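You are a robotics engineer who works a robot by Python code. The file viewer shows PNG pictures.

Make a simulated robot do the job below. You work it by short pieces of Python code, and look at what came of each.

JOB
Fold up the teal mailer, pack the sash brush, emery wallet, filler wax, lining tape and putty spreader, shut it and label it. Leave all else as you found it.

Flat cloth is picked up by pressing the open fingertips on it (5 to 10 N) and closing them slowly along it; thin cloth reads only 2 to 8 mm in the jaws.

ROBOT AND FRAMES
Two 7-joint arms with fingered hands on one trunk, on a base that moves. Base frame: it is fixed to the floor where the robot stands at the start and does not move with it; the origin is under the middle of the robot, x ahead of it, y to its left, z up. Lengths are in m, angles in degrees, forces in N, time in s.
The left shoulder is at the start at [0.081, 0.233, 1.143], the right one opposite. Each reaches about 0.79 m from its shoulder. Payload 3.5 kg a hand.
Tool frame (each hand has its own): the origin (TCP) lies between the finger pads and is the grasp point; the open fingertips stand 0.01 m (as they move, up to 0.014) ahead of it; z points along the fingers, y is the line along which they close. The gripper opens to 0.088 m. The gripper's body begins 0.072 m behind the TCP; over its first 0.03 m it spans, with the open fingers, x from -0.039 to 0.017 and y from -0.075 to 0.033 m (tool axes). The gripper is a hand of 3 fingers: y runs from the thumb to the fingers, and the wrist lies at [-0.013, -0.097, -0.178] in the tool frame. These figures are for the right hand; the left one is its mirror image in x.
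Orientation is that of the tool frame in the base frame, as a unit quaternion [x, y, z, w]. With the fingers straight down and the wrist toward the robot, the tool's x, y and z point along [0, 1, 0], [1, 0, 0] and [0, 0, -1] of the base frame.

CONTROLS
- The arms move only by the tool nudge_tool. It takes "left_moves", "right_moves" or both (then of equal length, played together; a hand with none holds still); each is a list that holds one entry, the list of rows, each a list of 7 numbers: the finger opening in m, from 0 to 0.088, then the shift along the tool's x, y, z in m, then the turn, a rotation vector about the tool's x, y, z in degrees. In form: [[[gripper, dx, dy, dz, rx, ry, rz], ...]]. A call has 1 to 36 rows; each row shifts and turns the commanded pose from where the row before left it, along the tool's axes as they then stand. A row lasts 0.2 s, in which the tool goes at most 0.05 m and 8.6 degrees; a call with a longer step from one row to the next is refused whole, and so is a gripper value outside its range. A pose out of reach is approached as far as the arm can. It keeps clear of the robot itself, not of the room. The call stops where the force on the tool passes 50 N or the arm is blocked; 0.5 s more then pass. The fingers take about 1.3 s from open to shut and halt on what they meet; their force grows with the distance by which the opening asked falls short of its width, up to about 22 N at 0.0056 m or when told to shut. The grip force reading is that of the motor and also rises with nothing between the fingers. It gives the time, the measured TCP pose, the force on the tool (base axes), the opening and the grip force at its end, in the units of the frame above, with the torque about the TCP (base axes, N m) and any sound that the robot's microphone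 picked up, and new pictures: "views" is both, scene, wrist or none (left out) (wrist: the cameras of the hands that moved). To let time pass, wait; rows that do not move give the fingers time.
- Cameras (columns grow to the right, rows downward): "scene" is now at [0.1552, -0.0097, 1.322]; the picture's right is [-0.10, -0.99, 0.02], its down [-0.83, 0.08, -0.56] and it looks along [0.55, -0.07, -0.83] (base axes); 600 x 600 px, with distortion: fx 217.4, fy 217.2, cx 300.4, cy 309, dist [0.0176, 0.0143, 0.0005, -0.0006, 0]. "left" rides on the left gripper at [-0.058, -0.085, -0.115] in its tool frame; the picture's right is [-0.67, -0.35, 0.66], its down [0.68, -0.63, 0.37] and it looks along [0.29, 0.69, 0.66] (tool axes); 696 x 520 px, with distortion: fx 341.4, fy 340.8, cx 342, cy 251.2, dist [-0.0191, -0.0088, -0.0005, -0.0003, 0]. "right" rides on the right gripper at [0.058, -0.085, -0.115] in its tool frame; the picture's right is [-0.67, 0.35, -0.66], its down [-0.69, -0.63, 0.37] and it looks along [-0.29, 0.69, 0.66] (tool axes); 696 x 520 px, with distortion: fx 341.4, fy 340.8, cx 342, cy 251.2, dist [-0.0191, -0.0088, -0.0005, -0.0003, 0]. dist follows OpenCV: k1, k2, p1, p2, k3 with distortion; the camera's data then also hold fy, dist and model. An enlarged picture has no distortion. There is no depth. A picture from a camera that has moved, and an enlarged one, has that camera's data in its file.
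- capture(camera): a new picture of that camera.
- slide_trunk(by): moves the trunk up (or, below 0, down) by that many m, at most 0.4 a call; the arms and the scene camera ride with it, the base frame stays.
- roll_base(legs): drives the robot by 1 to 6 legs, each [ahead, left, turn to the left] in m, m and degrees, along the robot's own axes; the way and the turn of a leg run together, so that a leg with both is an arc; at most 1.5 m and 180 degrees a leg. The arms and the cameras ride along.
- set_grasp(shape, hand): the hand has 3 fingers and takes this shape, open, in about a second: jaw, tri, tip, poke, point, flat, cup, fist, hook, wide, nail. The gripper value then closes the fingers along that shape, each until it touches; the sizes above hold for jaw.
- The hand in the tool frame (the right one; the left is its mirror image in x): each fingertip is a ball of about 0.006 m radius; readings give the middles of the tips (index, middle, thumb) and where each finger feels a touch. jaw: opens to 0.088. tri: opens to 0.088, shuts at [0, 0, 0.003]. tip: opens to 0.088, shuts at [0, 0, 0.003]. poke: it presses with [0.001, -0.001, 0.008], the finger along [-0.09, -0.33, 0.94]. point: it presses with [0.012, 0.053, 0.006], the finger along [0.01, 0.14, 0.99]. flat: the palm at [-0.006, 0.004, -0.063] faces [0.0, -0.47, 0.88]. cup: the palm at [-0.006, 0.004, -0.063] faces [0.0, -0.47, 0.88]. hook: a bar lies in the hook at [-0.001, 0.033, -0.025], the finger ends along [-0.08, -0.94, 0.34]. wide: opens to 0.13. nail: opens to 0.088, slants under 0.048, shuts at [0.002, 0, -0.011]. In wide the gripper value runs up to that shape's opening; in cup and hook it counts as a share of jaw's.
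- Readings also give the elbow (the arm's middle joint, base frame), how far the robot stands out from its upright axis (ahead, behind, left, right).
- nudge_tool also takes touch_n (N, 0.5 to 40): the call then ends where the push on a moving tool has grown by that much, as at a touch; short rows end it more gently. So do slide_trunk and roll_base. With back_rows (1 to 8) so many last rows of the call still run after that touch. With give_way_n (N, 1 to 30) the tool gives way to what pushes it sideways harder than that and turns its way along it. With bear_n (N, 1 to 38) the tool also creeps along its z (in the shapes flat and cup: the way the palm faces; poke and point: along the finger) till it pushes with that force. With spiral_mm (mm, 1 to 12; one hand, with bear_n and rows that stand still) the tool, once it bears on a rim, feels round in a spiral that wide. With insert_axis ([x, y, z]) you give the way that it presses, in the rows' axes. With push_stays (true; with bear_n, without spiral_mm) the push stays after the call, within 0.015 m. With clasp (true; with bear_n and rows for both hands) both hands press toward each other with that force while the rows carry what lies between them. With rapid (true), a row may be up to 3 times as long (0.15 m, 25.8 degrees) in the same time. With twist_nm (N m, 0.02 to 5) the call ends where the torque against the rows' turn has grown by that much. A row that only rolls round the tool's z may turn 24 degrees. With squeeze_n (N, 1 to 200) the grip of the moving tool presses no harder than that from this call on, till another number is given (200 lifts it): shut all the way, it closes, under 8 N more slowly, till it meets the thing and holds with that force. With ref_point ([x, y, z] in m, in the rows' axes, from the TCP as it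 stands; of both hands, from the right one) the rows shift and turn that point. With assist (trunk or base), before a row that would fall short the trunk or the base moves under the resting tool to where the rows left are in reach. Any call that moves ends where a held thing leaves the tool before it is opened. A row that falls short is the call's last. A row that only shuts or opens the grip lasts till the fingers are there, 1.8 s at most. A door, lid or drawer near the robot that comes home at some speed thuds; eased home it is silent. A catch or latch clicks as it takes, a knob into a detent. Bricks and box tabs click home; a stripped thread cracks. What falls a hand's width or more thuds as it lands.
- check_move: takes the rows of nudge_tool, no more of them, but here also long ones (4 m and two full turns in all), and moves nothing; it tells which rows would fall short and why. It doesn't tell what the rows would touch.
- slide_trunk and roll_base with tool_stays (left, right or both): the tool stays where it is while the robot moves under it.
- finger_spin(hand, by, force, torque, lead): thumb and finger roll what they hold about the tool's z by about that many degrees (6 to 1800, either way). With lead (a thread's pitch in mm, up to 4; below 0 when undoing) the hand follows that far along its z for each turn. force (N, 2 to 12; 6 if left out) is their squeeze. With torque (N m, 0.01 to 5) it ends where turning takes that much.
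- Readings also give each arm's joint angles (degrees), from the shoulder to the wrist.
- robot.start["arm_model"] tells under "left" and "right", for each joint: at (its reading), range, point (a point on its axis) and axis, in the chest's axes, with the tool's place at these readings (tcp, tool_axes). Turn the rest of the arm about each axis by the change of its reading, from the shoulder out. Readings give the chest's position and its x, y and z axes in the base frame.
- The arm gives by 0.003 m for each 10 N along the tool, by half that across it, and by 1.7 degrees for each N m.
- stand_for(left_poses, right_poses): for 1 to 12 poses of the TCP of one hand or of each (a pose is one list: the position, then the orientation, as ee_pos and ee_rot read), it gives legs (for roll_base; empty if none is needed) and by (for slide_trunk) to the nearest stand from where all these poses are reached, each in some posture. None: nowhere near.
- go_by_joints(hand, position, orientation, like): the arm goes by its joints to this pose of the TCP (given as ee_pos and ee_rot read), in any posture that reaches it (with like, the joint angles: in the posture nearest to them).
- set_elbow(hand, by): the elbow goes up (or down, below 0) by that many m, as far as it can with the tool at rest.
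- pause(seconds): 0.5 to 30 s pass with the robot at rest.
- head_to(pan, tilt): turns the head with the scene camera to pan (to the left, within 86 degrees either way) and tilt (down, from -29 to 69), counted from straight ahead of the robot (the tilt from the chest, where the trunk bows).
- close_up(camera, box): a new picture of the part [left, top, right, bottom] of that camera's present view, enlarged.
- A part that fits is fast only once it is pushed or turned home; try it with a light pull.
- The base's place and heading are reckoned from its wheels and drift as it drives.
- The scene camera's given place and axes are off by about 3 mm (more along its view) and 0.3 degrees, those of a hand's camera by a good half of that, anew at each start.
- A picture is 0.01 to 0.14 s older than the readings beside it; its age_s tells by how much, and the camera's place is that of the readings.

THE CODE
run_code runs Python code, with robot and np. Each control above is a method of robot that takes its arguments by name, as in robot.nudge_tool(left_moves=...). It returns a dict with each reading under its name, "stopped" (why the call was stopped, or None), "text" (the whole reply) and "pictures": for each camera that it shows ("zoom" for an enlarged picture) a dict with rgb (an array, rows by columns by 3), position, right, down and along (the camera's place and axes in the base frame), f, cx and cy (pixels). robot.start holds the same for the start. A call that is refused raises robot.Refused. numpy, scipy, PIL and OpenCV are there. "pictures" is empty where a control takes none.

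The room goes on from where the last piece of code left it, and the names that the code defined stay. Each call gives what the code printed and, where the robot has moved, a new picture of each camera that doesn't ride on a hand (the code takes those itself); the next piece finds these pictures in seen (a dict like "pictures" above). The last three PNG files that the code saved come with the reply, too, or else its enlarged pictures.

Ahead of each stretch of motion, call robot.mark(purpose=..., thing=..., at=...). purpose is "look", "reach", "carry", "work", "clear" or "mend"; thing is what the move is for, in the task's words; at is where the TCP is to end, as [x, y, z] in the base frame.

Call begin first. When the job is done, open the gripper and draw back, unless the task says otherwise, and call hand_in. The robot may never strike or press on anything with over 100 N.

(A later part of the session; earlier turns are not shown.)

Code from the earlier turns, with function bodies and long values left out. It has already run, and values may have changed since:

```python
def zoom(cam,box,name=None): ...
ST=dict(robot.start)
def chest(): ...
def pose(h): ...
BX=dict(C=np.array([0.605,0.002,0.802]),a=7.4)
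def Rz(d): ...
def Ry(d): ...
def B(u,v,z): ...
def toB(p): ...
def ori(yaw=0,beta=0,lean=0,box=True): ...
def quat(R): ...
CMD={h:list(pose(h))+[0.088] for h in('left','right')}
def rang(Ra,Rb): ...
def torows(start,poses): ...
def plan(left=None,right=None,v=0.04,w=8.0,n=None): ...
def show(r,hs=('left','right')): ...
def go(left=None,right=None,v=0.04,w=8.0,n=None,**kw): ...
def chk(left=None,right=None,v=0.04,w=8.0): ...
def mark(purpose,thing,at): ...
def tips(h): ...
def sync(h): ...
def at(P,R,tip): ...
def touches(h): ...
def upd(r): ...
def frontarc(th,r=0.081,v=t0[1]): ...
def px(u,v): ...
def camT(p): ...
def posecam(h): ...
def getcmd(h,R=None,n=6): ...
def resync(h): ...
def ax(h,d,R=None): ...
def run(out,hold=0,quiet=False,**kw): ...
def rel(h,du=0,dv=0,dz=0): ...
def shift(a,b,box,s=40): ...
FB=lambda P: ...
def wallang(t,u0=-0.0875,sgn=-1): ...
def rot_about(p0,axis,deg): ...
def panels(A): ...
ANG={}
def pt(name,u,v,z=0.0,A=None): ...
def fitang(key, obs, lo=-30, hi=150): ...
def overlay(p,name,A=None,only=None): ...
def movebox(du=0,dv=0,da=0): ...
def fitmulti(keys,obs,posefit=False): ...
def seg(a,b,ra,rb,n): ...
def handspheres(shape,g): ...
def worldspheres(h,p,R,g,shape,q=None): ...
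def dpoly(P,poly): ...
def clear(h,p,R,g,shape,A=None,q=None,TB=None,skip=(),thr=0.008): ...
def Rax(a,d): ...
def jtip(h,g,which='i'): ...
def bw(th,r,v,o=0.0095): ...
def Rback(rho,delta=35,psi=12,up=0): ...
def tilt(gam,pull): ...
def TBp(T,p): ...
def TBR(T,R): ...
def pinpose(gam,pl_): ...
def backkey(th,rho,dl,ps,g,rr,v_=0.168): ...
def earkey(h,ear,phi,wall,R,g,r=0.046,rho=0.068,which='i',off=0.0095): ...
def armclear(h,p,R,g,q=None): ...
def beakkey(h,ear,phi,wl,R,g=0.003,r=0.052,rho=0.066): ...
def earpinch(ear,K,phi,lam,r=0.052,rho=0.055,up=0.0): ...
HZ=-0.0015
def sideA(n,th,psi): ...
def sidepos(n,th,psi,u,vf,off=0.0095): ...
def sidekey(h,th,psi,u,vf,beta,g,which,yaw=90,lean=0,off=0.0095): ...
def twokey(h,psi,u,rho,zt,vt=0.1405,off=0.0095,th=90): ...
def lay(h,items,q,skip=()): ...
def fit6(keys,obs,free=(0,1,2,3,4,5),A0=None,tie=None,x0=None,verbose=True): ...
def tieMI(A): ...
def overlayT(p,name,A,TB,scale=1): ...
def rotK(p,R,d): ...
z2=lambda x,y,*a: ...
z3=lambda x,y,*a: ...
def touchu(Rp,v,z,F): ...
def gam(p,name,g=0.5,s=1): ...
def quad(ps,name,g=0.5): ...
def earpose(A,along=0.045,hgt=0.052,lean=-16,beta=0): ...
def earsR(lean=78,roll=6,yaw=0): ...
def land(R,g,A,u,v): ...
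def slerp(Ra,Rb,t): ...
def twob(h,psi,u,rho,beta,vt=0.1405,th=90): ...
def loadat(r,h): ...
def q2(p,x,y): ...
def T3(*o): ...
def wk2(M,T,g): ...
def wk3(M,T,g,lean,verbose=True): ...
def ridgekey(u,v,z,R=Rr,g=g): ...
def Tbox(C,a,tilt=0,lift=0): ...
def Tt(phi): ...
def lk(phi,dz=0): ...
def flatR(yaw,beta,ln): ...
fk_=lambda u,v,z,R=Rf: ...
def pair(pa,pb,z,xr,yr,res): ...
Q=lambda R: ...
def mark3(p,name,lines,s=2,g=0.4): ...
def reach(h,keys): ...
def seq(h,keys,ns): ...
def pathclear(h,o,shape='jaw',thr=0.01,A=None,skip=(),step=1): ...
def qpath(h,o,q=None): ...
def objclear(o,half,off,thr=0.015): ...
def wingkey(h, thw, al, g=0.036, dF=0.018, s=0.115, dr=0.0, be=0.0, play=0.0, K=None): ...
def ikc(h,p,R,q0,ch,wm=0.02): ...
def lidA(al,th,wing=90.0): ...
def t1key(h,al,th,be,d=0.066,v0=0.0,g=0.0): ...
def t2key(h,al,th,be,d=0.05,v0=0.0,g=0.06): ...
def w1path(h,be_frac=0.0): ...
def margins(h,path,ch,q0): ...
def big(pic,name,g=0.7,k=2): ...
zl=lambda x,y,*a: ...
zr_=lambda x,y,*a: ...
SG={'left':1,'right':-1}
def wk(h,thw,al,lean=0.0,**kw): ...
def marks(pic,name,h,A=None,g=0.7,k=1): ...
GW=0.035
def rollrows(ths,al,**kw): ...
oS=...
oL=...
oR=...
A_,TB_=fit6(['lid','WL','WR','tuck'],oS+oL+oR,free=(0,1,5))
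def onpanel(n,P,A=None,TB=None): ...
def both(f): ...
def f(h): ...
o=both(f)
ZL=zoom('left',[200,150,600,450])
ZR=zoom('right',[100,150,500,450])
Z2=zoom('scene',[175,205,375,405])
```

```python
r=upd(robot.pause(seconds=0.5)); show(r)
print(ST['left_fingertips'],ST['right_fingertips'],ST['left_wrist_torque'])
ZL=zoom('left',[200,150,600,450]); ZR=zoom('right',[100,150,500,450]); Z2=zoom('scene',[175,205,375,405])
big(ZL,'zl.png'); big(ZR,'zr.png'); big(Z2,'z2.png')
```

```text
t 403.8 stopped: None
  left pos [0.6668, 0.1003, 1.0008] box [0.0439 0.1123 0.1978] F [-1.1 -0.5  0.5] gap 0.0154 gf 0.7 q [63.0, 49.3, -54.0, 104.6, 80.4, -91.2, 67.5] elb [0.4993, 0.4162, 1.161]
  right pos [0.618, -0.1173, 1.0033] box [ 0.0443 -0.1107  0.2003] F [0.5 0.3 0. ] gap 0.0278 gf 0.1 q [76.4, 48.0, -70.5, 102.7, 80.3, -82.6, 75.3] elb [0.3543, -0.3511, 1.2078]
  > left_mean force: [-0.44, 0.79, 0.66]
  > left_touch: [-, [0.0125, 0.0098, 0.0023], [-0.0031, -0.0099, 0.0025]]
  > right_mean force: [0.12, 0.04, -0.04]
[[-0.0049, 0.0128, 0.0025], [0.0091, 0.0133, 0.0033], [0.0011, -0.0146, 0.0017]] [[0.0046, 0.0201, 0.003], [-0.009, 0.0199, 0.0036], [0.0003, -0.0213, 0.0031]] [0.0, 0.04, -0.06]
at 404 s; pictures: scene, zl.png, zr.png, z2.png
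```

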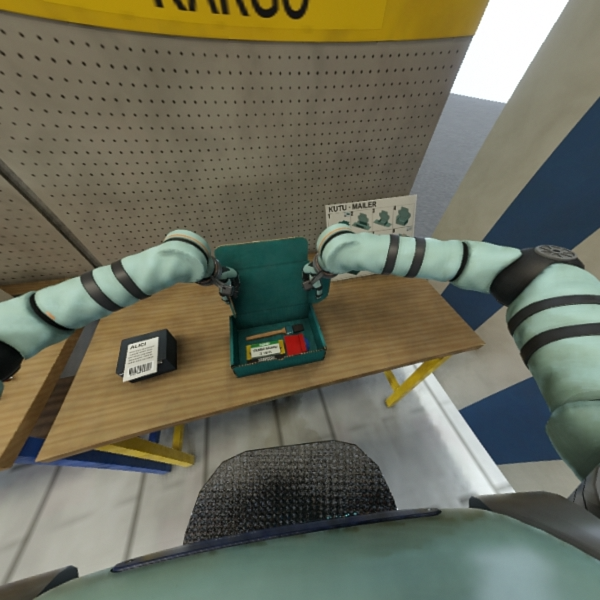

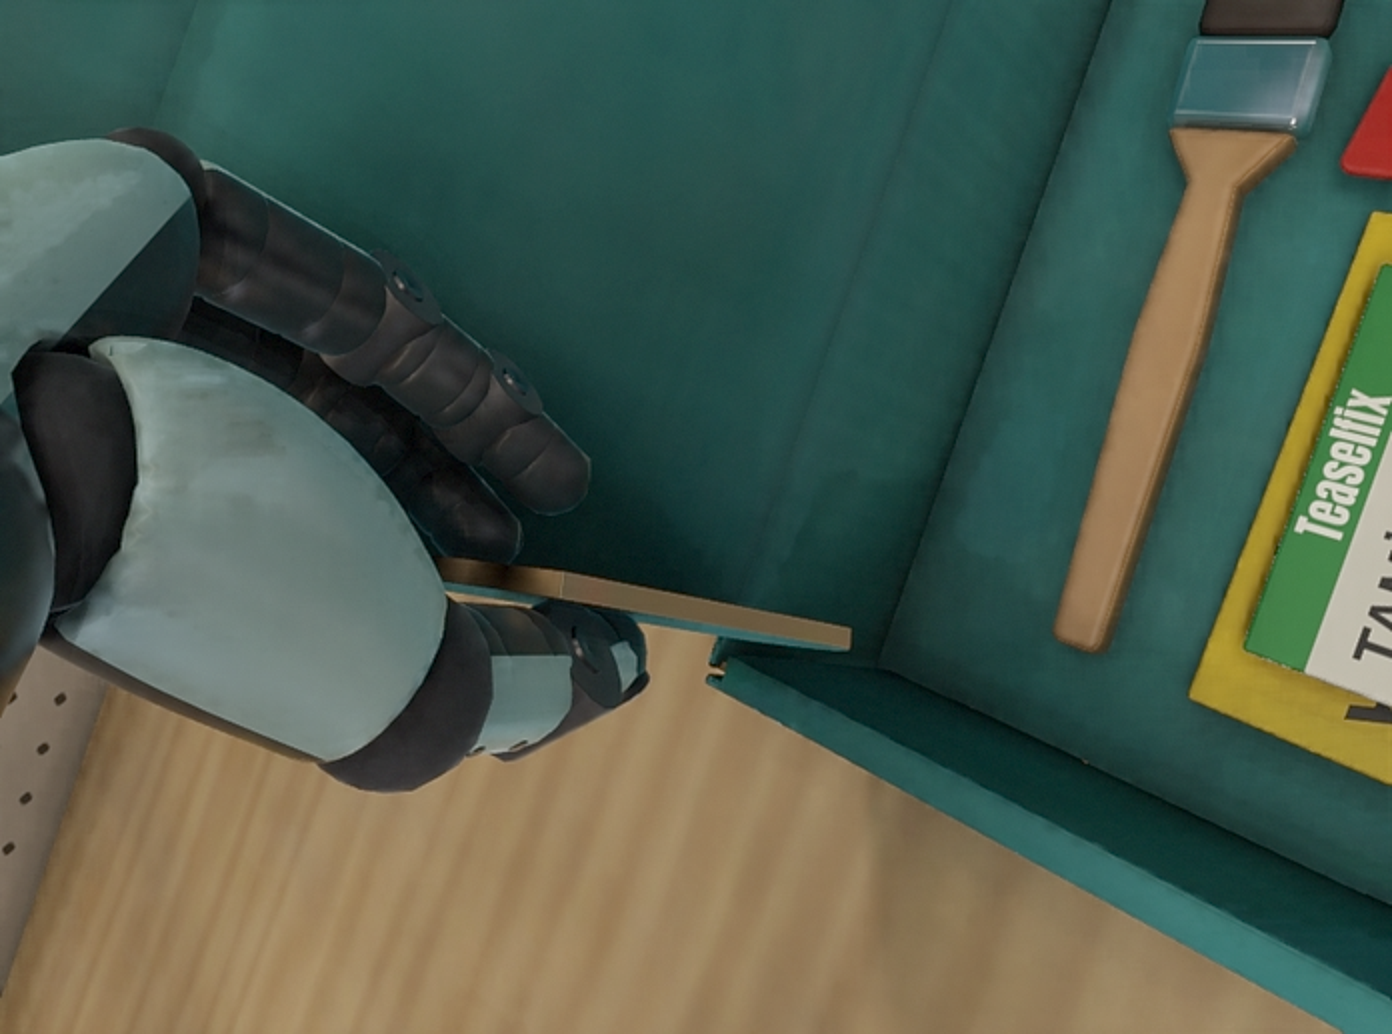

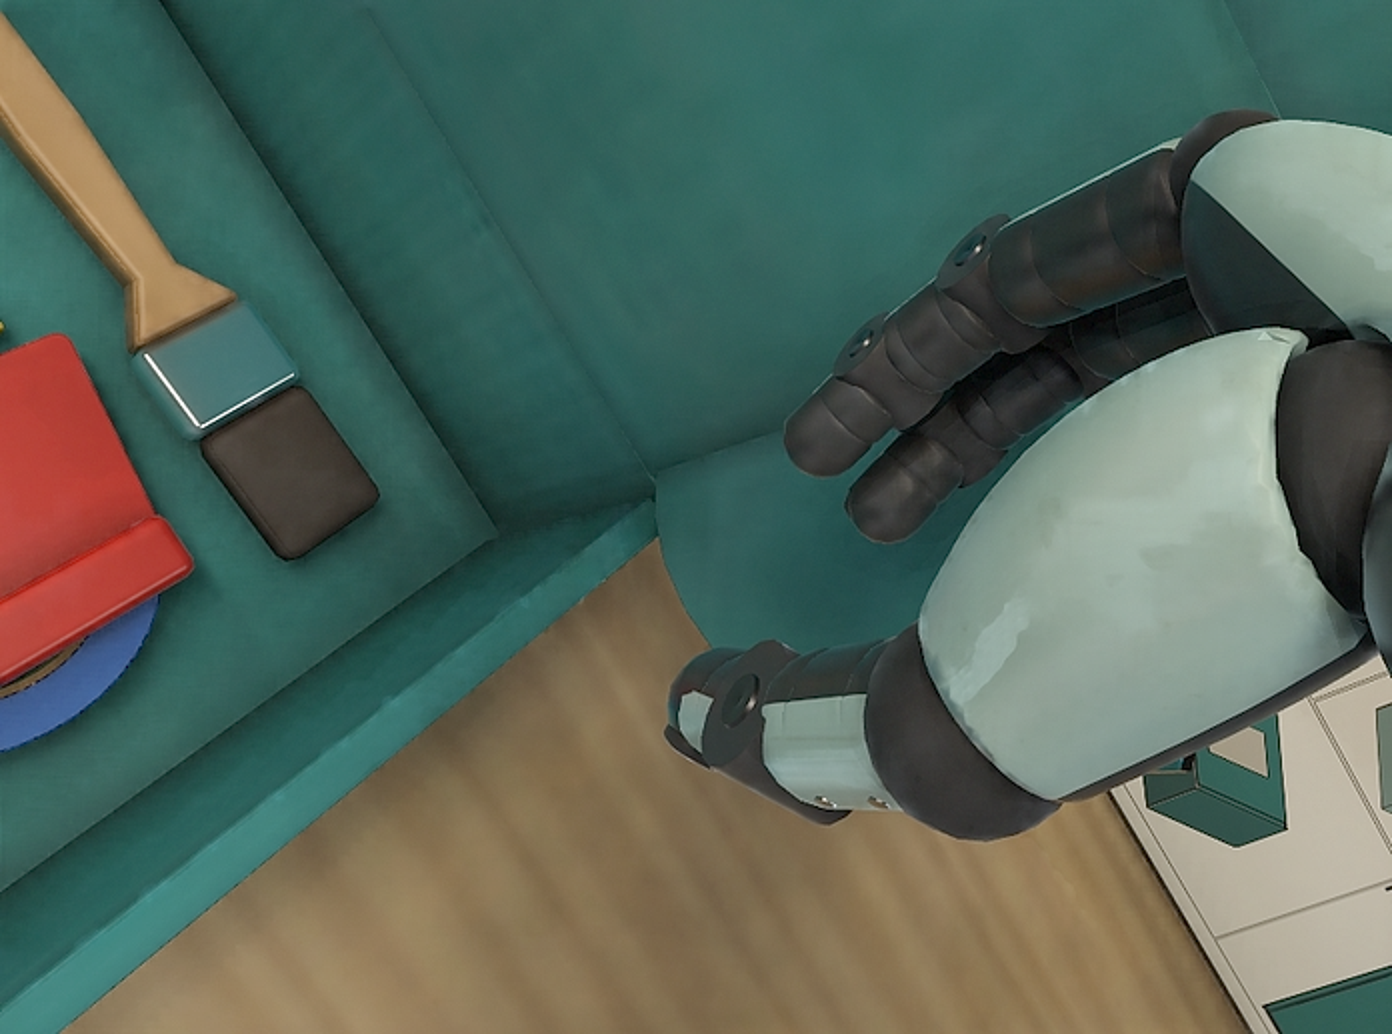

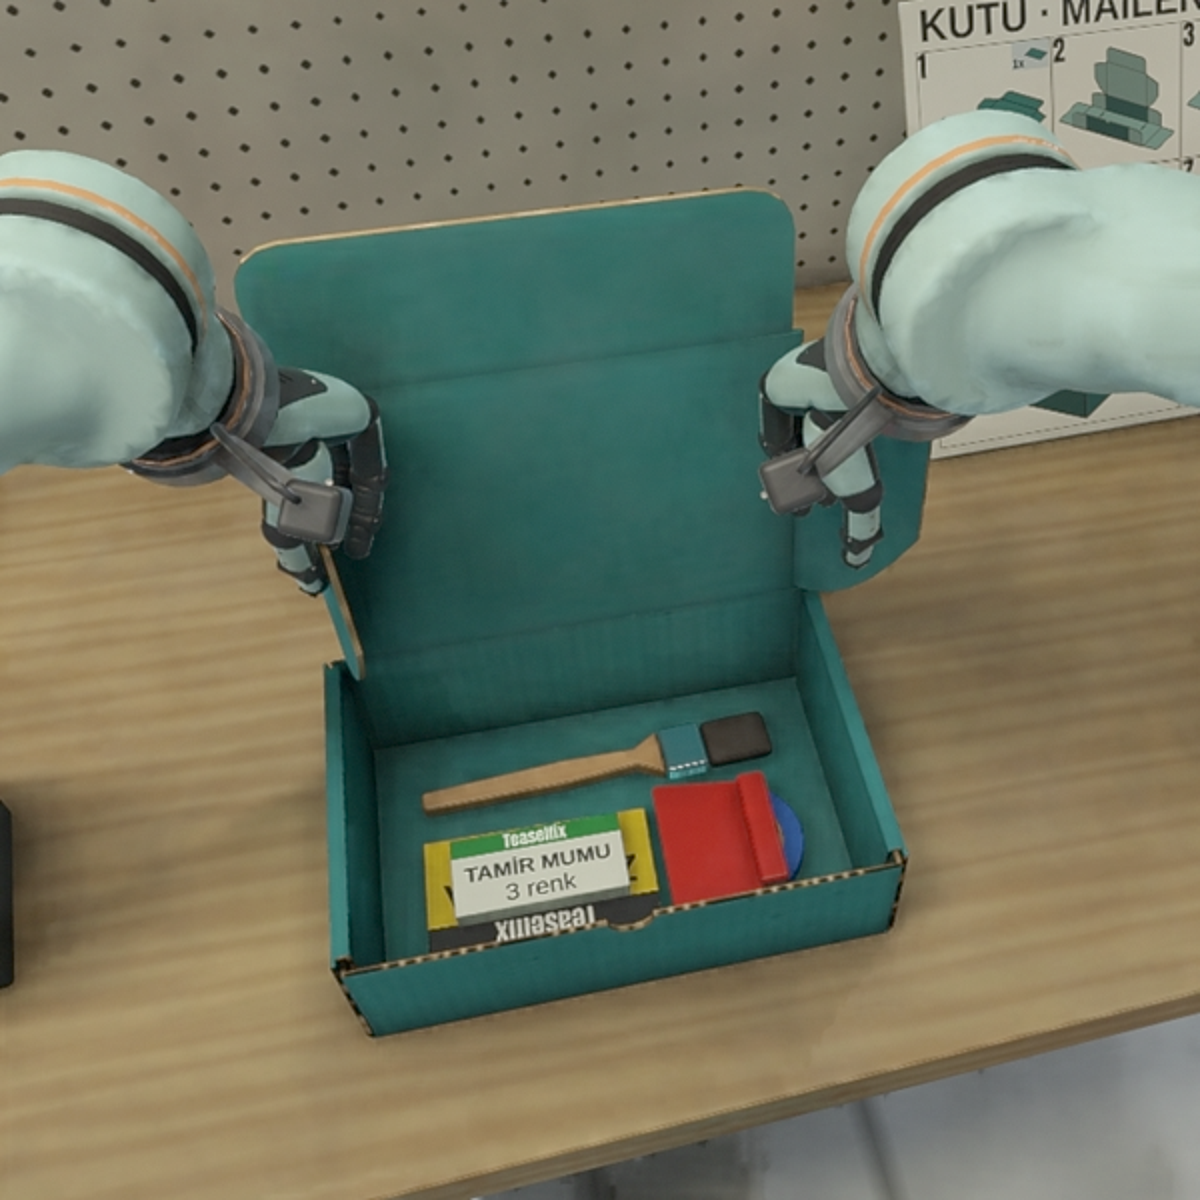

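```python
oS=[z2(268,243,'tuck',0.414,0.102),z2(760,191,'tuck',0.414,-0.102),z2(802,330,'lid',0.338,-0.122),z2(343,973,'F',-0.168,0.130),z2(899,866,'F',-0.168,-0.130),z2(375,748,'base',0.086,0.125,0),z2(795,677,'base',0.086,-0.125,0),z2(919,540,'WR',0.243,-0.194),z2(373,1036,'base',-0.089,0.132,-0.003),z2(891,928,'base',-0.089,-0.132,-0.003)]
oL=[zl(564,571,'WL',0.307,0.194),zl(564,595,'WL',0.307,0.194,-0.003),zl(850,628,'WL',0.243,0.194),zl(850,650,'WL',0.243,0.194,-0.003),zl(878,667,'base',0.086,0.125,0)]
oR=[zr_(497-8,538-8,'base',0.086,-0.125,0),zr_(655-8,477-8,'K',0.168,-0.122)]
ANG.update(WL=105,WR=40,lid=0)
A_,TB_=fit6(['lid','WL','WR','tuck'],oS+oL+oR,free=(0,1,5))
A2,TB2=fit6(['lid','WL','WR','tuck'],oS+oL+oR)
for h,n in(('left','WL'),('right','WR')):
    print(h,[ (onpanel(n,t,A_,TB_)-[0.168,SG[h]*0.122,0]).round(4) for t in tips(h)])
    print('   touches',[ (onpanel(n,B(*t),A_,TB_)-[0.168,SG[h]*0.122,0]).round(4) for t in touches(h) if t is not None])
```

```text
{'lid': -1.0, 'WL': 107.2, 'WR': 45.8, 'tuck': -1.0} pose mm/deg [6.4 4.9 0.  0.  0.  6.6] 
res [[-3.8, 1.1], [0.6, -1.9], [0.8, 1.9], [-0.2, -0.4], [1.1, -1.7], [0.8, 0.5], [1.0, -0.5], [0.3, 0.2], [2.1, 3.0], [-1.1, 4.8], [-0.4, 0.1], [-0.7, 0.6], [-0.2, -0.3], [-0.4, -0.5], [-2.2, -0.7], [0.6, -1.2], [-2.3, -0.5]]
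{'lid': -0.8, 'WL': 106.8, 'WR': 45.8, 'tuck': -1.0} pose mm/deg [6.3 4.9 0.3 0.2 0.3 6.8] 
res [[-2.9, 0.8], [1.3, -1.8], [1.1, 2.0], [-0.0, -1.0], [1.3, -2.4], [0.5, 0.7], [0.7, -0.2], [0.3, 0.3], [2.0, 2.9], [-1.0, 4.5], [-0.4, -0.0], [-0.7, 0.5], [-0.2, -0.2], [-0.4, -0.4], [-1.9, -0.3], [0.3, -1.4], [-2.3, -0.7]]
left [array([0.1131, 0.0439, 0.016 ]), array([0.1136, 0.0334, 0.0067]), array([ 0.1162,  0.0585, -0.0077])]
   touches [array([0.1152, 0.0334, 0.0019]), array([ 0.1147,  0.0583, -0.0016])]
right [array([ 0.1137, -0.0294,  0.0442]), array([ 0.1143, -0.0361,  0.0324]), array([ 0.1163, -0.0676,  0.0605])]
   touches []
at 404 s; pictures: none, as the robot has not moved
```

```python
movebox(0.0064,0.0049,6.6); ANG.update(lid=-0.9,WL=107.0,WR=45.8,tuck=0.5)
_hs=handspheres if 'hs0' not in globals() else hs0
hs0=_hs
def handspheres(shape,g):
    S=hs0(shape,g)
    if shape=='jaw':
        t=(g-0.007)/0.081; y=0.0385+0.012*t
        S['iknu']=[(np.array([0.005,y-0.002,-0.028]),0.008),(np.array([0.005,0.031,-0.065]),0.009)]; S['mknu']=[(np.array([-0.011,y,-0.028]),0.008),(np.array([-0.012,0.031,-0.066]),0.009)]
    return S
def wk(h,thw,al,pitch=0.0,lean=0.0,**kw):
    kw.setdefault('g',GW); kw.setdefault('dF',0.028)
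    (p,R,g),A,dT=wingkey(h,thw,al,be=-SG[h]*lean,**kw)
    if pitch:
        M=jtip(h,g,'m'); P=p+R@M; R=Rax(Rz(BX['a'])@[0,-1,0],pitch)@R; p=P-R@M
    return (p,R,g),A,dT
GW=0.024; al0=-2.5
q=np.array(ST['right_joint angles'])
def yawof(R): y=R[:,1]@Rz(BX['a']); return np.degrees(np.arctan2(y[1],y[0]))
print('now',toB(pose('right')[0]),yawof(pose('right')[1]),'left',toB(pose('left')[0]),yawof(pose('left')[1]),pose('left')[1][:,2]@Rz(BX['a']))
for a_,kw in [((46,al0),dict(dF=0.050,play=0.010,pitch=2)),((46,al0),dict(dF=0.027,play=0.006,pitch=3)),((60,al0),dict(dF=0.027,pitch=4)),((80,al0),dict(dF=0.027,pitch=6)),((100,al0),dict(dF=0.027,pitch=7)),((96,20),dict(dF=0.027,pitch=7)),((94,40),dict(dF=0.027,pitch=7))]:
    (p,R,g),A,dT=wk('right',*a_,s=0.113,**kw); q,e=ikc('right',p,R,q,chest())
    print(toB(p).round(3),round(yawof(R)),round(dT,4),(R[:,2]@Rz(BX['a'])).round(2),q.round(),clear('right',p,R,g,'jaw',A=A,q=q,thr=0.006))
```

```text
box {'C': array([0.6066, 0.0038, 0.803 ]), 'a': np.float64(-6.135818638182064)}
now [ 0.0243 -0.1192  0.2003] 15.338456924431608 left [0.0496 0.1024 0.1978] -28.971818176612754 [-0.0544  0.1149 -0.9919]
[ 0.044 -0.169  0.198] 96 0.0801 [-0.01  0.   -1.  ] [  62.   32.  -30.   61.  127. -116.  -33.] [(4.0, 'mtip', 'WR')]
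[ 0.059 -0.153  0.197] 89 0.06 [ 0.01  0.   -1.  ] [  62.   29.  -27.   62.  119. -110.  -30.] [(2.0, 'mtip', 'WR'), (2.0, 'ttip', 'WR'), (4.6, 'mmid', 'WR'), (4.9, 'tmid', 'WR')]
[ 0.051 -0.143  0.196] 65 0.063 [ 0.03  0.   -1.  ] [ 54.  34. -30.  81. 102. -92.  -7.] [(-1.0, 'mtip', 'WR'), (-0.9, 'ttip', 'WR'), (0.7, 'mmid', 'WR'), (1.0, 'tmid', 'WR'), (3.1, 'mprox', 'WR')]
[ 0.046 -0.127  0.196] 45 0.063 [ 0.06 -0.   -1.  ] [ 52.  38. -36.  94.  84. -81.  19.] [(-1.0, 'mtip', 'WR'), (-0.9, 'ttip', 'WR'), (0.5, 'mmid', 'WR'), (1.3, 'tmid', 'WR'), (2.5, 'mprox', 'WR'), (5.2, 'mknu', 'lid')]
[ 0.047 -0.111  0.195] 25 0.063 [ 0.08 -0.   -1.  ] [ 55.  39. -44. 100.  68. -82.  51.] [(-1.0, 'mtip', 'WR'), (-0.9, 'ttip', 'WR'), (-0.3, 'mknu', 'lid'), (0.0, 'mmid', 'WR'), (0.8, 'mprox', 'WR'), (2.0, 'tmid', 'WR')]
[ 0.006 -0.114  0.17 ] 32 0.063 [ 0.45 -0.   -0.89] [ 33.  39. -41. 118.  32. -66.  45.] [(-1.0, 'mtip', 'WR'), (-0.9, 'ttip', 'WR'), (0.1, 'mmid', 'WR'), (1.0, 'mknu', 'lid'), (1.2, 'mprox', 'WR'), (1.8, 'tmid', 'WR')]
[-0.021 -0.116  0.135] 42 0.063 [ 0.73  0.   -0.68] [ 13.  33. -39. 118. -10. -38.  39.] [(-1.0, 'mtip', 'WR'), (-0.9, 'ttip', 'WR'), (0.2, 'mmid', 'WR'), (1.3, 'mprox', 'WR'), (1.6, 'mknu', 'lid'), (1.8, 'tmid', 'WR')]
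at 404 s; pictures: none, as the robot has not moved
```

```python
h='right'
def wpose(h,s,d,n,yaw,pitch,g,A=None):
    A=A or ANG; T=panels(A)['W'+h[0].upper()]
    P=B(*(T@[0.168+s,SG[h]*(0.122+d),n,1])[:3]); R=Rax(Rz(BX['a'])@[0,-1,0],pitch)@ori(yaw)
    return (at(P,R,jtip(h,g,'m')),R,g)
K=[wpose(h,0.114,0.047,0.024,45,2,GW),wpose(h,0.114,0.052,0.015,75,3,GW),wk(h,46,al0,s=0.113,dF=0.047,play=0.008,pitch=6)[0],wk(h,46,al0,s=0.113,dF=0.027,play=0.006,pitch=7)[0]]
o=seq(h,[K[:3],K[3:]],[10,3]); print(len(o))
pathclear(h,o,thr=0.006)
print(robot.check_move(right_moves=[torows(CMD[h],o)])['text'][:100])
```

```text
13
right 8 [ 0.627 -0.165  1.001] [(5.8, 'mtip', 'WR')] 0.0
right 9 [ 0.633 -0.167  1.   ] [(3.1, 'mtip', 'WR'), (4.9, 'ttip', 'WR')] 0.0
right 10 [ 0.638 -0.163  1.   ] [(2.4, 'ttip', 'WR'), (2.8, 'mtip', 'WR')] 0.0
right 11 [ 0.644 -0.159  0.999] [(2.1, 'ttip', 'WR'), (2.4, 'mtip', 'WR'), (4.3, 'tmid', 'WR'), (5.7, 'mmid', 'WR')] 0.0
right 12 [ 0.649 -0.155  0.999] [(1.8, 'ttip', 'WR'), (2.1, 'mtip', 'WR'), (3.8, 'tmid', 'WR'), (5.3, 'mmid', 'WR')] 0.0
right q end [ 69.  41. -53.  67. 129. -86. -41.]
every row is in reach
right fingertips at the last pose, as now bent (base frame): [[0.646, -0.134,
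at 404 s; pictures: scene
```

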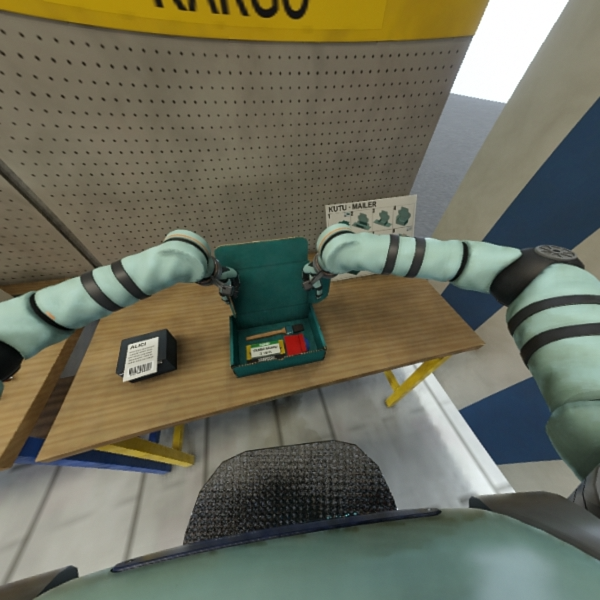

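```python
o=[(p,R,GW) for p,R,g in o]
mark('mend','teal mailer right lid wing',o[-1][0])
r=run({'right':o[:10]})
ZR=zoom('right',[170,200,450,410]); marks(ZR,'zr.png','right',k=2)
print(ST['right_fingertips'],ST['left_fingertips'])
```

```text
right err mm [-0.6  1.5  0.9] cmd-target [-0.3  0.1  0.8] deg 0.61
t 406.2 stopped: None
  right pos [0.633, -0.1653, 1.0009] box [ 0.0444 -0.1653  0.1979] F [-0.5 -0.1  0.9] gap 0.0242 gf 0.1 q [68.8, 44.7, -55.1, 70.2, 134.3, -88.2, -43.1] elb [0.35, -0.3497, 1.1728]
  > left_touch: [-, [0.0137, 0.0102, 0.0044], [-0.0011, -0.0124, 0.0023]]
  > right joints allow a turn about the tool's z of: [150.0, -70.0]
[[0.0047, 0.0182, 0.0047], [-0.0085, 0.0183, 0.0032], [0.0003, -0.0192, 0.0019]] [[-0.005, 0.0137, 0.0029], [0.0087, 0.0138, 0.0029], [0.0015, -0.0141, 0.0014]]
at 406 s; pictures: scene, zr.png
```

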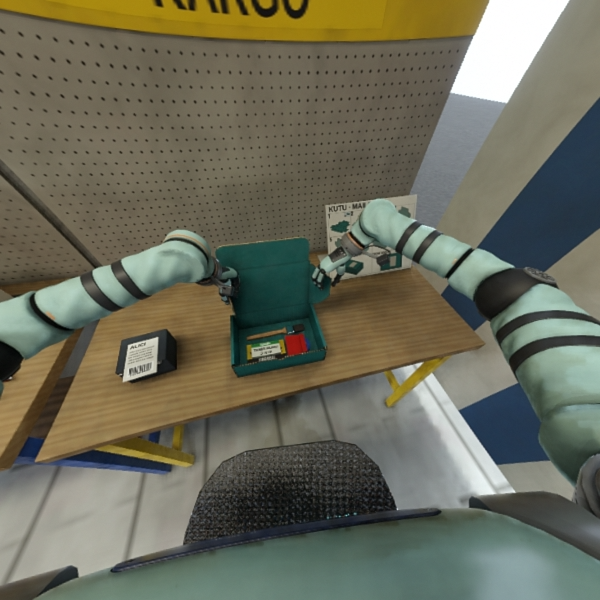

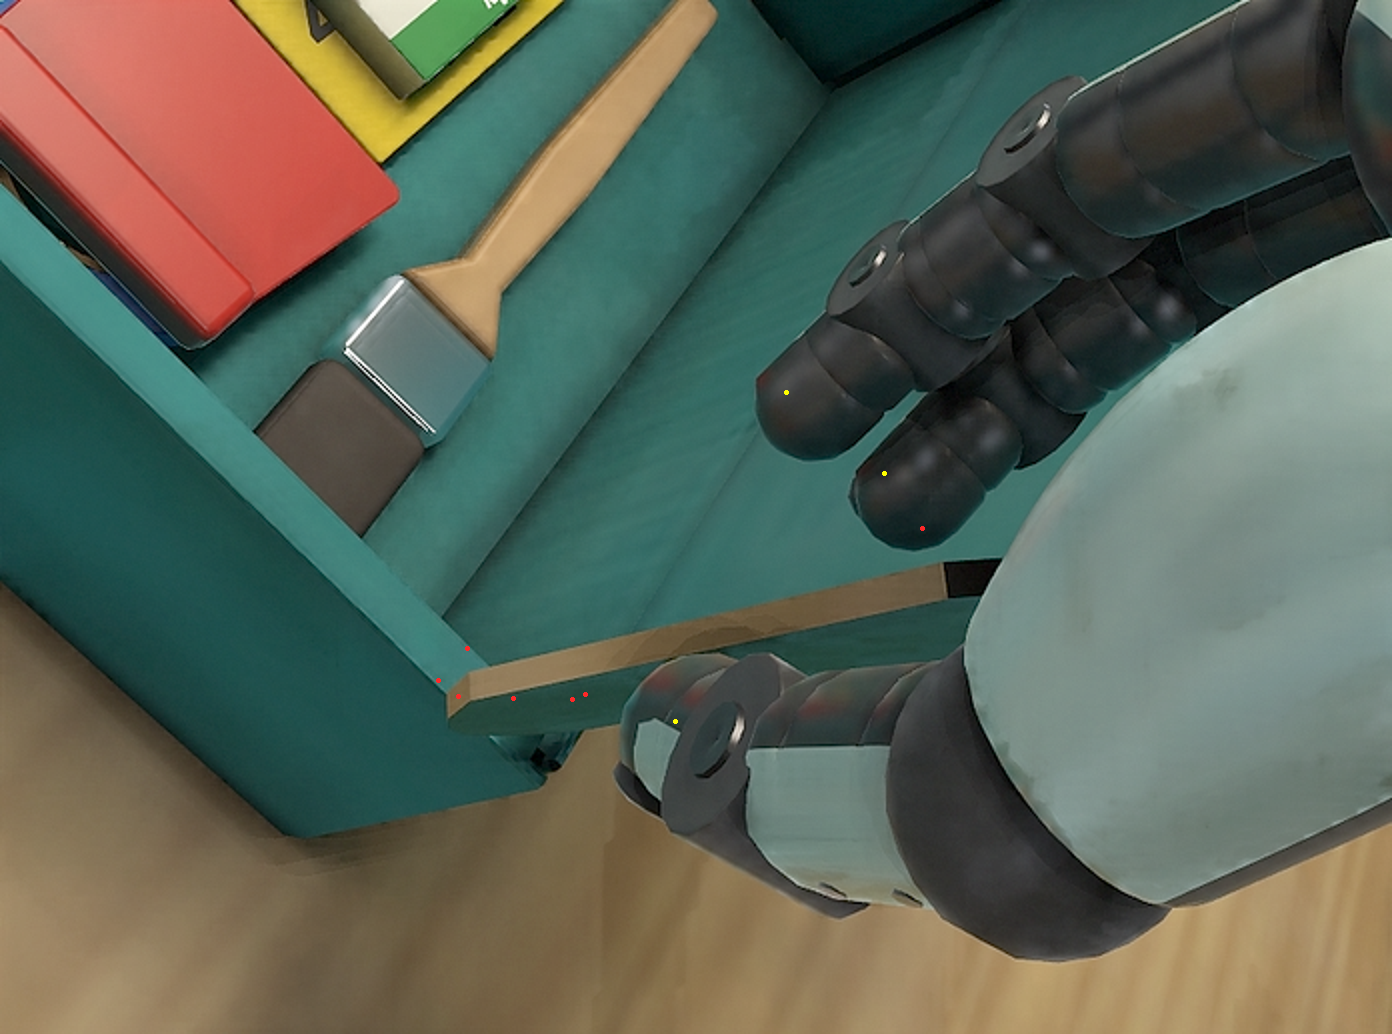

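```python
K=[wk(h,44.5,al0,s=0.113,dF=d,play=pl,pitch=pi)[0] for d,pl,pi in((0.041,0.0075,7),(0.034,0.007,9),(0.027,0.006,11))]
K+=[wk(h,46,al0,s=0.113,dF=0.0265,play=0.003,pitch=12)[0],wk(h,48,al0,s=0.113,dF=0.0265,play=0.0,pitch=12)[0]]
K+=[wk(h,t,al0,s=0.113,dF=0.0265,pitch=12)[0] for t in(54,61,68,75,82,89,95,100)]
print(np.linalg.norm(np.array(torows(CMD[h],K))[:,4:],axis=1).round(1))
(p,R,g),A,dT=wk(h,100,al0,s=0.113,dF=0.0265,pitch=12); print(dT,clear(h,p,R,g,'jaw',A=A,thr=0.006))
r=run({'right':K})
ANG['WR']=97
ZL=zoom('left',[200,150,600,450]); ZR=zoom('right',[100,150,500,450]); Z2=zoom('scene',[175,205,375,405])
marks(ZL,'zl.png','left',k=2); marks(ZR,'zr.png','right',k=2); marks(Z2,'z2.png',None,k=2)
```

```text
[1.2 2.2 2.7 6.7 6.9 6.  7.  7.  7.  7.  7.  6.  5. ]
0.06248235411915269 [(-1.0, 'mtip', 'WR'), (-1.0, 'ttip', 'WR'), (-0.2, 'mmid', 'WR'), (0.2, 'mprox', 'WR'), (2.1, 'tmid', 'WR'), (2.2, 'mknu', 'lid')]
  right err mm [-1.5 -0.9  1.3] cmd-target [-0.4 -0.6  0.4] deg 0.35
t 409.3 stopped: None
  right pos [0.6407, -0.1121, 0.9974] box [ 0.0463 -0.1116  0.1944] F [ 0.9 -1.5 -0.3] gap 0.0233 gf 0.1 q [63.7, 48.1, -60.7, 104.8, 61.3, -67.5, 60.4] elb [0.3289, -0.3642, 1.156]
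  > left_touch: [-, [0.0131, 0.0095, 0.0045], [-0.0032, -0.0128, 0.0018]]
  > right_touch: [-, -, [0.0033, -0.0147, 0.0032]]
  > right joints allow a turn about the tool's z of: [110.0, -260.0]
at 409 s; pictures: scene, zl.png, zr.png, z2.png
```

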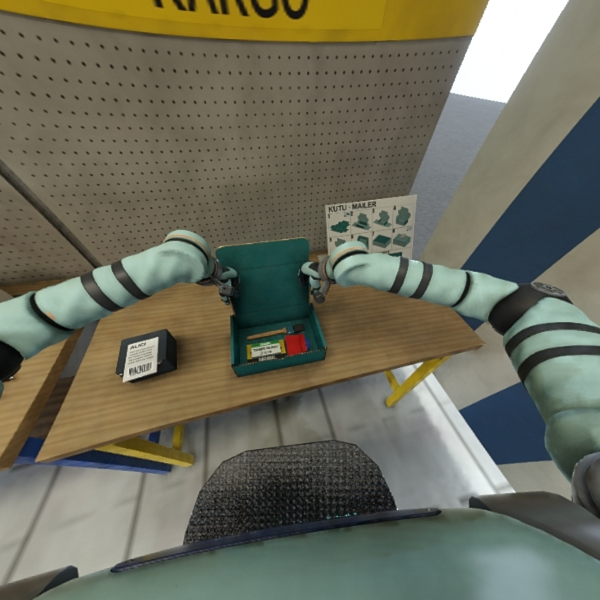

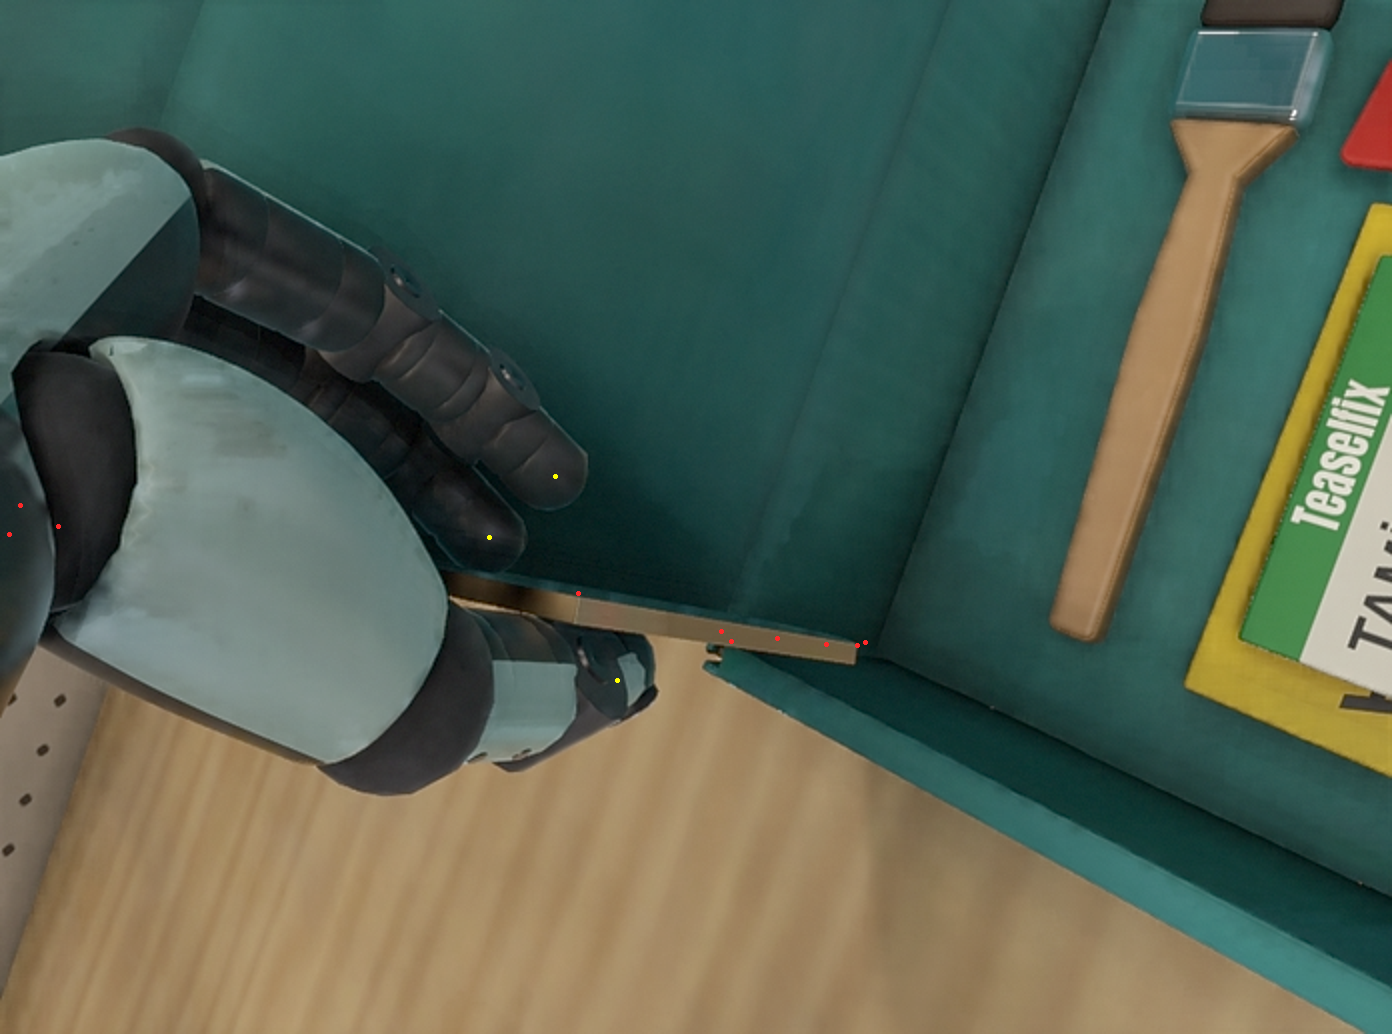

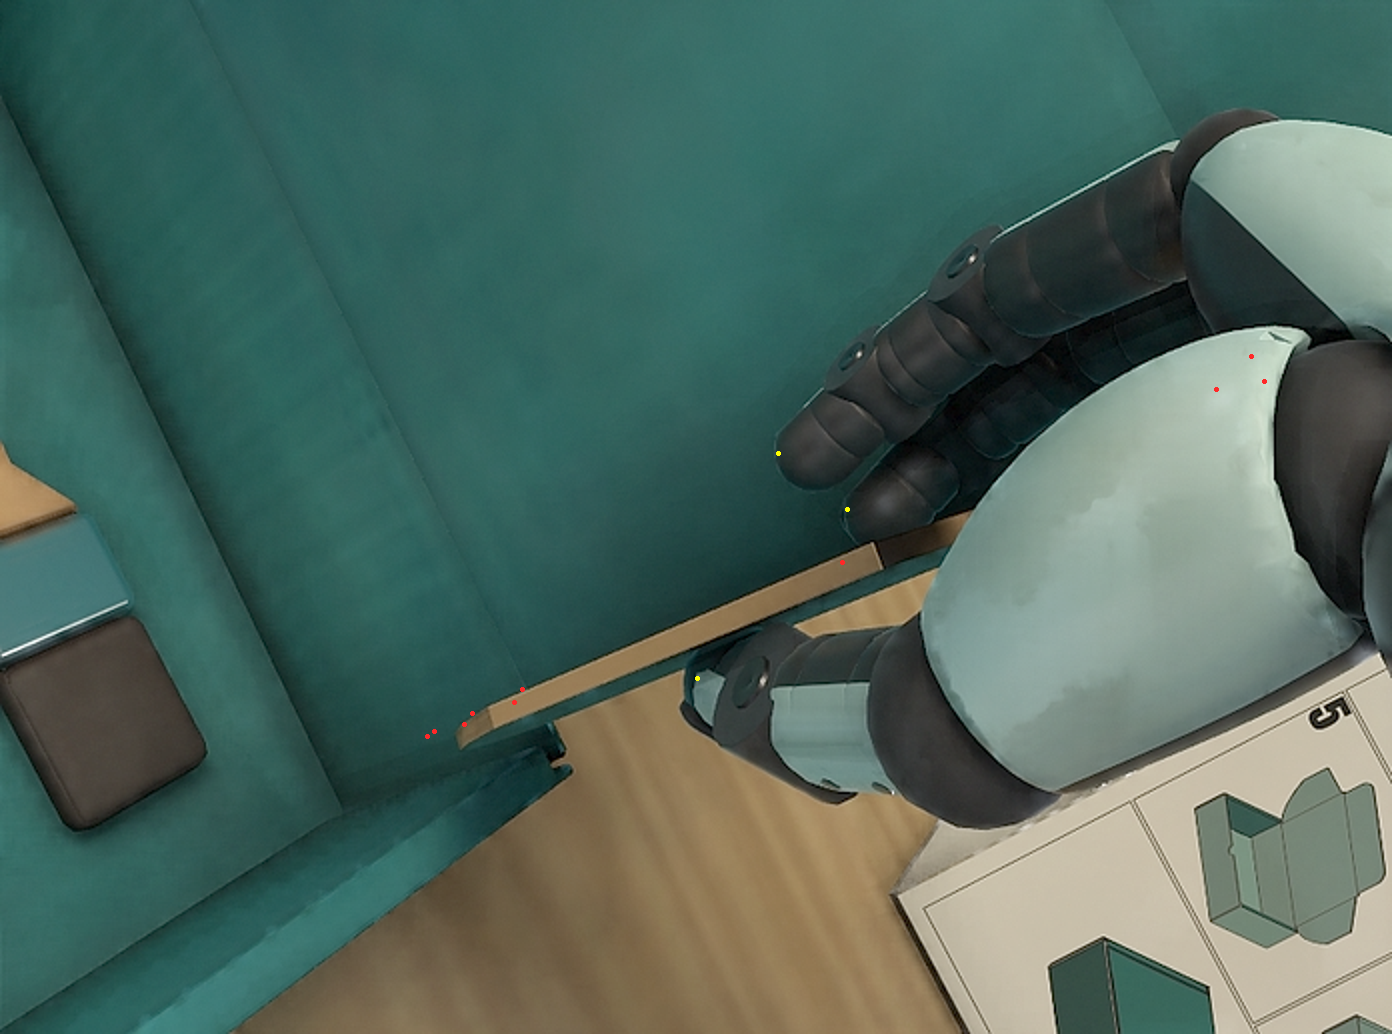

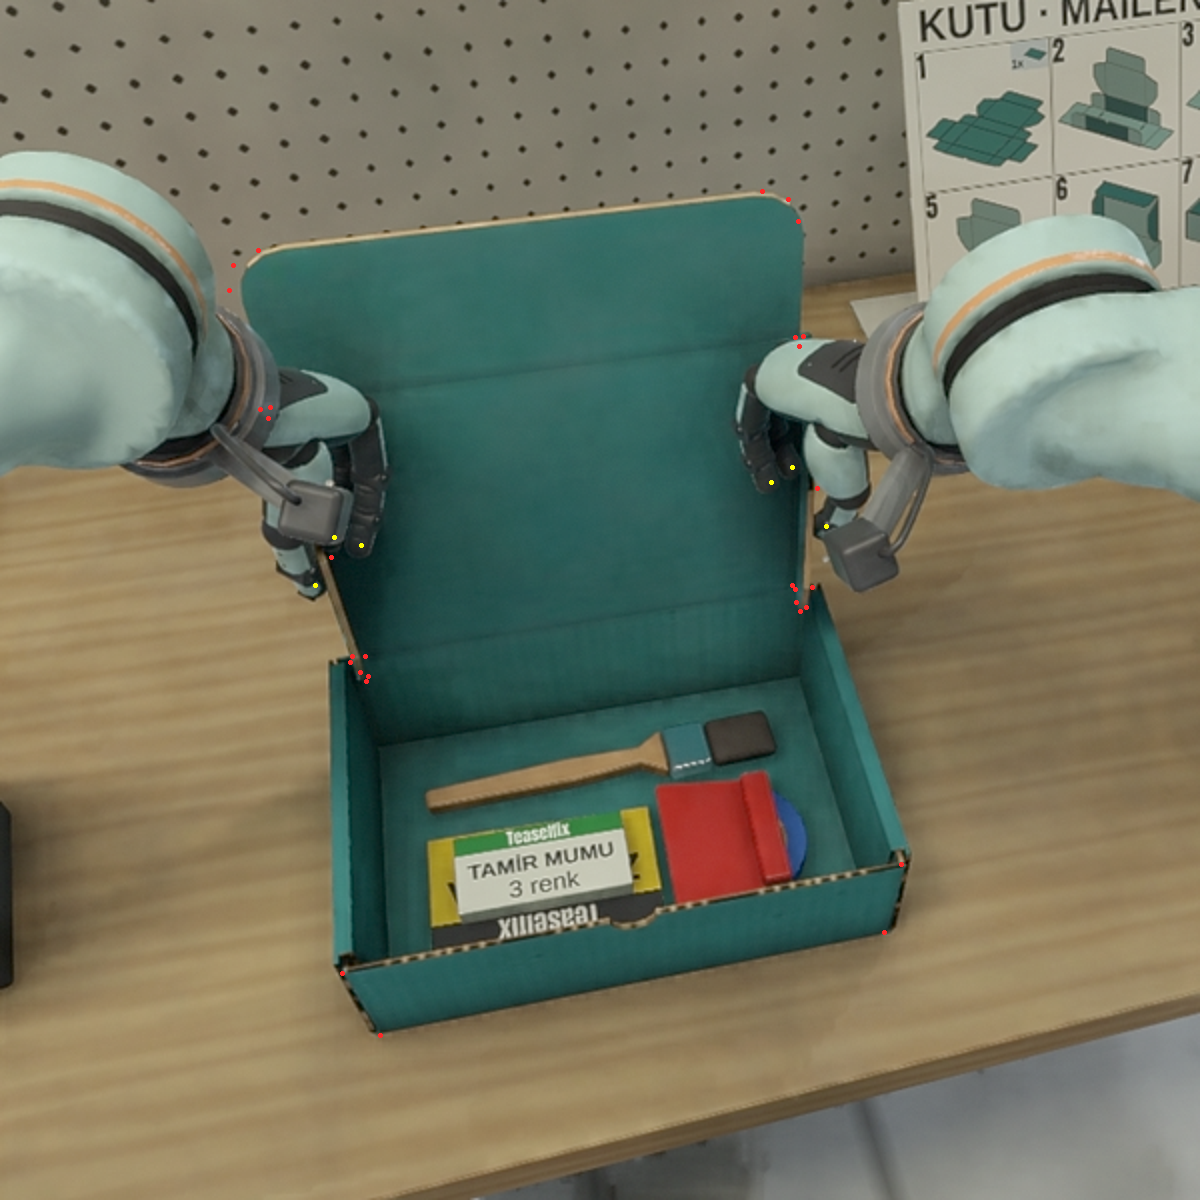

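```python
oS=[z2(274,244,'tuck',0.414,0.102),z2(764,194,'tuck',0.414,-0.102),z2(345,971,'F',-0.168,0.130),z2(901,866,'F',-0.168,-0.130),z2(379,746,'base',0.086,0.125,0),z2(799,677,'base',0.086,-0.125,0)]
oL=[zl(579,596,'WL',0.307,0.194),zl(578,622,'WL',0.307,0.194,-0.003),zl(857,642,'WL',0.243,0.194),zl(856,665,'WL',0.243,0.194,-0.003),zl(875,657,'base',0.086,0.125,0)]
oR=[zr_(344-10,812-8,'base',0.086,-0.125,0),zr_(875-14,542-10,'WR',0.307,-0.194),zr_(885-14,568-10,'WR',0.307,-0.194,-0.003),zr_(487-12,708-9,'WR',0.243,-0.194),zr_(495-12,729-9,'WR',0.243,-0.194,-0.003)]
A_,TB_=fit6(['lid','WL','WR','tuck'],oS+oL+oR,free=(0,1,5))
for h,n in(('left','WL'),('right','WR')):
    print(h,[ (onpanel(n,t,A_,TB_)-[0.168,SG[h]*0.122,0]).round(4) for t in tips(h)])
print(ST['left_finger_gap'],ST['left_fingertips'],CMD['left'][2])
```

```text
{'lid': -1.3, 'WL': 104.5, 'WR': 100.6, 'tuck': 1.5} pose mm/deg [ 1.  -2.3  0.   0.   0.  -0.2] 
res [[-4.0, 1.1], [1.4, -2.5], [0.5, -1.0], [1.4, -2.2], [0.7, 0.2], [0.6, -1.2], [-1.7, -0.4], [-2.1, -0.1], [-0.3, 0.1], [-0.5, -0.1], [1.1, 1.3], [-1.4, -0.2], [-1.4, 0.2], [-1.4, 0.4], [-0.7, 0.3], [-0.8, 0.5]]
left [array([0.1132, 0.0442, 0.0155]), array([0.1145, 0.0348, 0.0057]), array([ 0.1152,  0.0619, -0.0095])]
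right [array([ 0.1116, -0.0387,  0.0167]), array([ 0.1144, -0.0313,  0.006 ]), array([ 0.1067, -0.0649, -0.008 ])]
0.0153 [[-0.005, 0.0137, 0.0029], [0.0087, 0.0138, 0.0029], [0.0011, -0.0164, 0.0033]] 0.029
at 409 s; pictures: none, as the robot has not moved
```

```python
movebox(0.001,-0.0023,-0.2); ANG.update(lid=-1.3,WL=104.5,WR=100.6,tuck=1.5)
Hc=B(*pt('K',0.168,0,HZ)); Vax=Rz(BX['a'])@np.array([0,-1.,0]); print(toB(Hc))
def rotabout(k,c,ax,a):
    Q_=Rax(ax,a); return (c+Q_@(k[0]-c),Q_@k[1],k[2])
G0={'left':tuple(CMD['left'])}
k=tuple(CMD['right']); th=k[0]+k[1]@jtip('right',GW,'t')
k=rotabout(k,th,np.array([0,0,1.]),-3.0); G0['right']=(k[0]+0.0025*Vax,k[1],k[2])
o={h:[rotabout(G0[h],Hc,Vax,a) for a in(0,2,5,8.5,12,15.5,19)] for h in G0}
for h in o: print(toB(o[h][-1][0]),o[h][-1][2])
mark('work','teal mailer lid',rotabout(G0['right'],Hc,Vax,42)[0])
r=run(o)
ANG.update(lid=17.7,WR=98)
ZL=zoom('left',[200,150,600,450]); ZR=zoom('right',[100,150,500,450]); Z2=zoom('scene',[175,205,375,405])
marks(ZL,'zl.png','left',k=2); marks(ZR,'zr.png','right',k=2); marks(Z2,'z2.png',None,k=2)
```

```text
box {'C': array([0.6073, 0.0014, 0.803 ]), 'a': np.float64(-6.335818638182064)}
[0.0897 0.     0.079 ]
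[0.0114 0.1047 0.1787] 0.029
[ 0.0122 -0.1121  0.1734] 0.024
  left err mm [0.2 1.1 0.4] cmd-target [ 0.9 -0.2 -0.2] deg 0.29
  right err mm [-0.7  0.8  0.3] cmd-target [ 0.1  0.4 -0.4] deg 0.47
t 411.2 stopped: None
  left pos [0.6305, 0.1053, 0.9821] box [0.0116 0.1058 0.1791] F [-0.8 -0.2  1.5] gap 0.0153 gf 0.0 q [52.4, 50.9, -57.4, 123.0, 49.8, -92.5, 80.7] elb [0.4769, 0.4409, 1.1231]
  right pos [0.6065, -0.1105, 0.9767] box [ 0.0116 -0.1113  0.1737] F [-0.5  0.5  2.4] gap 0.0237 gf 0.1 q [47.2, 48.4, -59.0, 119.1, 23.8, -68.4, 74.8] elb [0.2768, -0.3795, 1.0939]
  > left_touch: [-, [0.0125, 0.0106, 0.0039], [-0.0028, -0.0112, 0.0022]]
  > right_touch: [-, [-0.0131, 0.016, 0.0032], [0.0031, -0.0158, 0.0029]]
  > left joints allow a turn about the tool's z of: [290.0, -90.0]
  > right joints allow a turn about the tool's z of: [90.0, -60.0]
at 411 s; pictures: scene, zl.png, zr.png, z2.png
```

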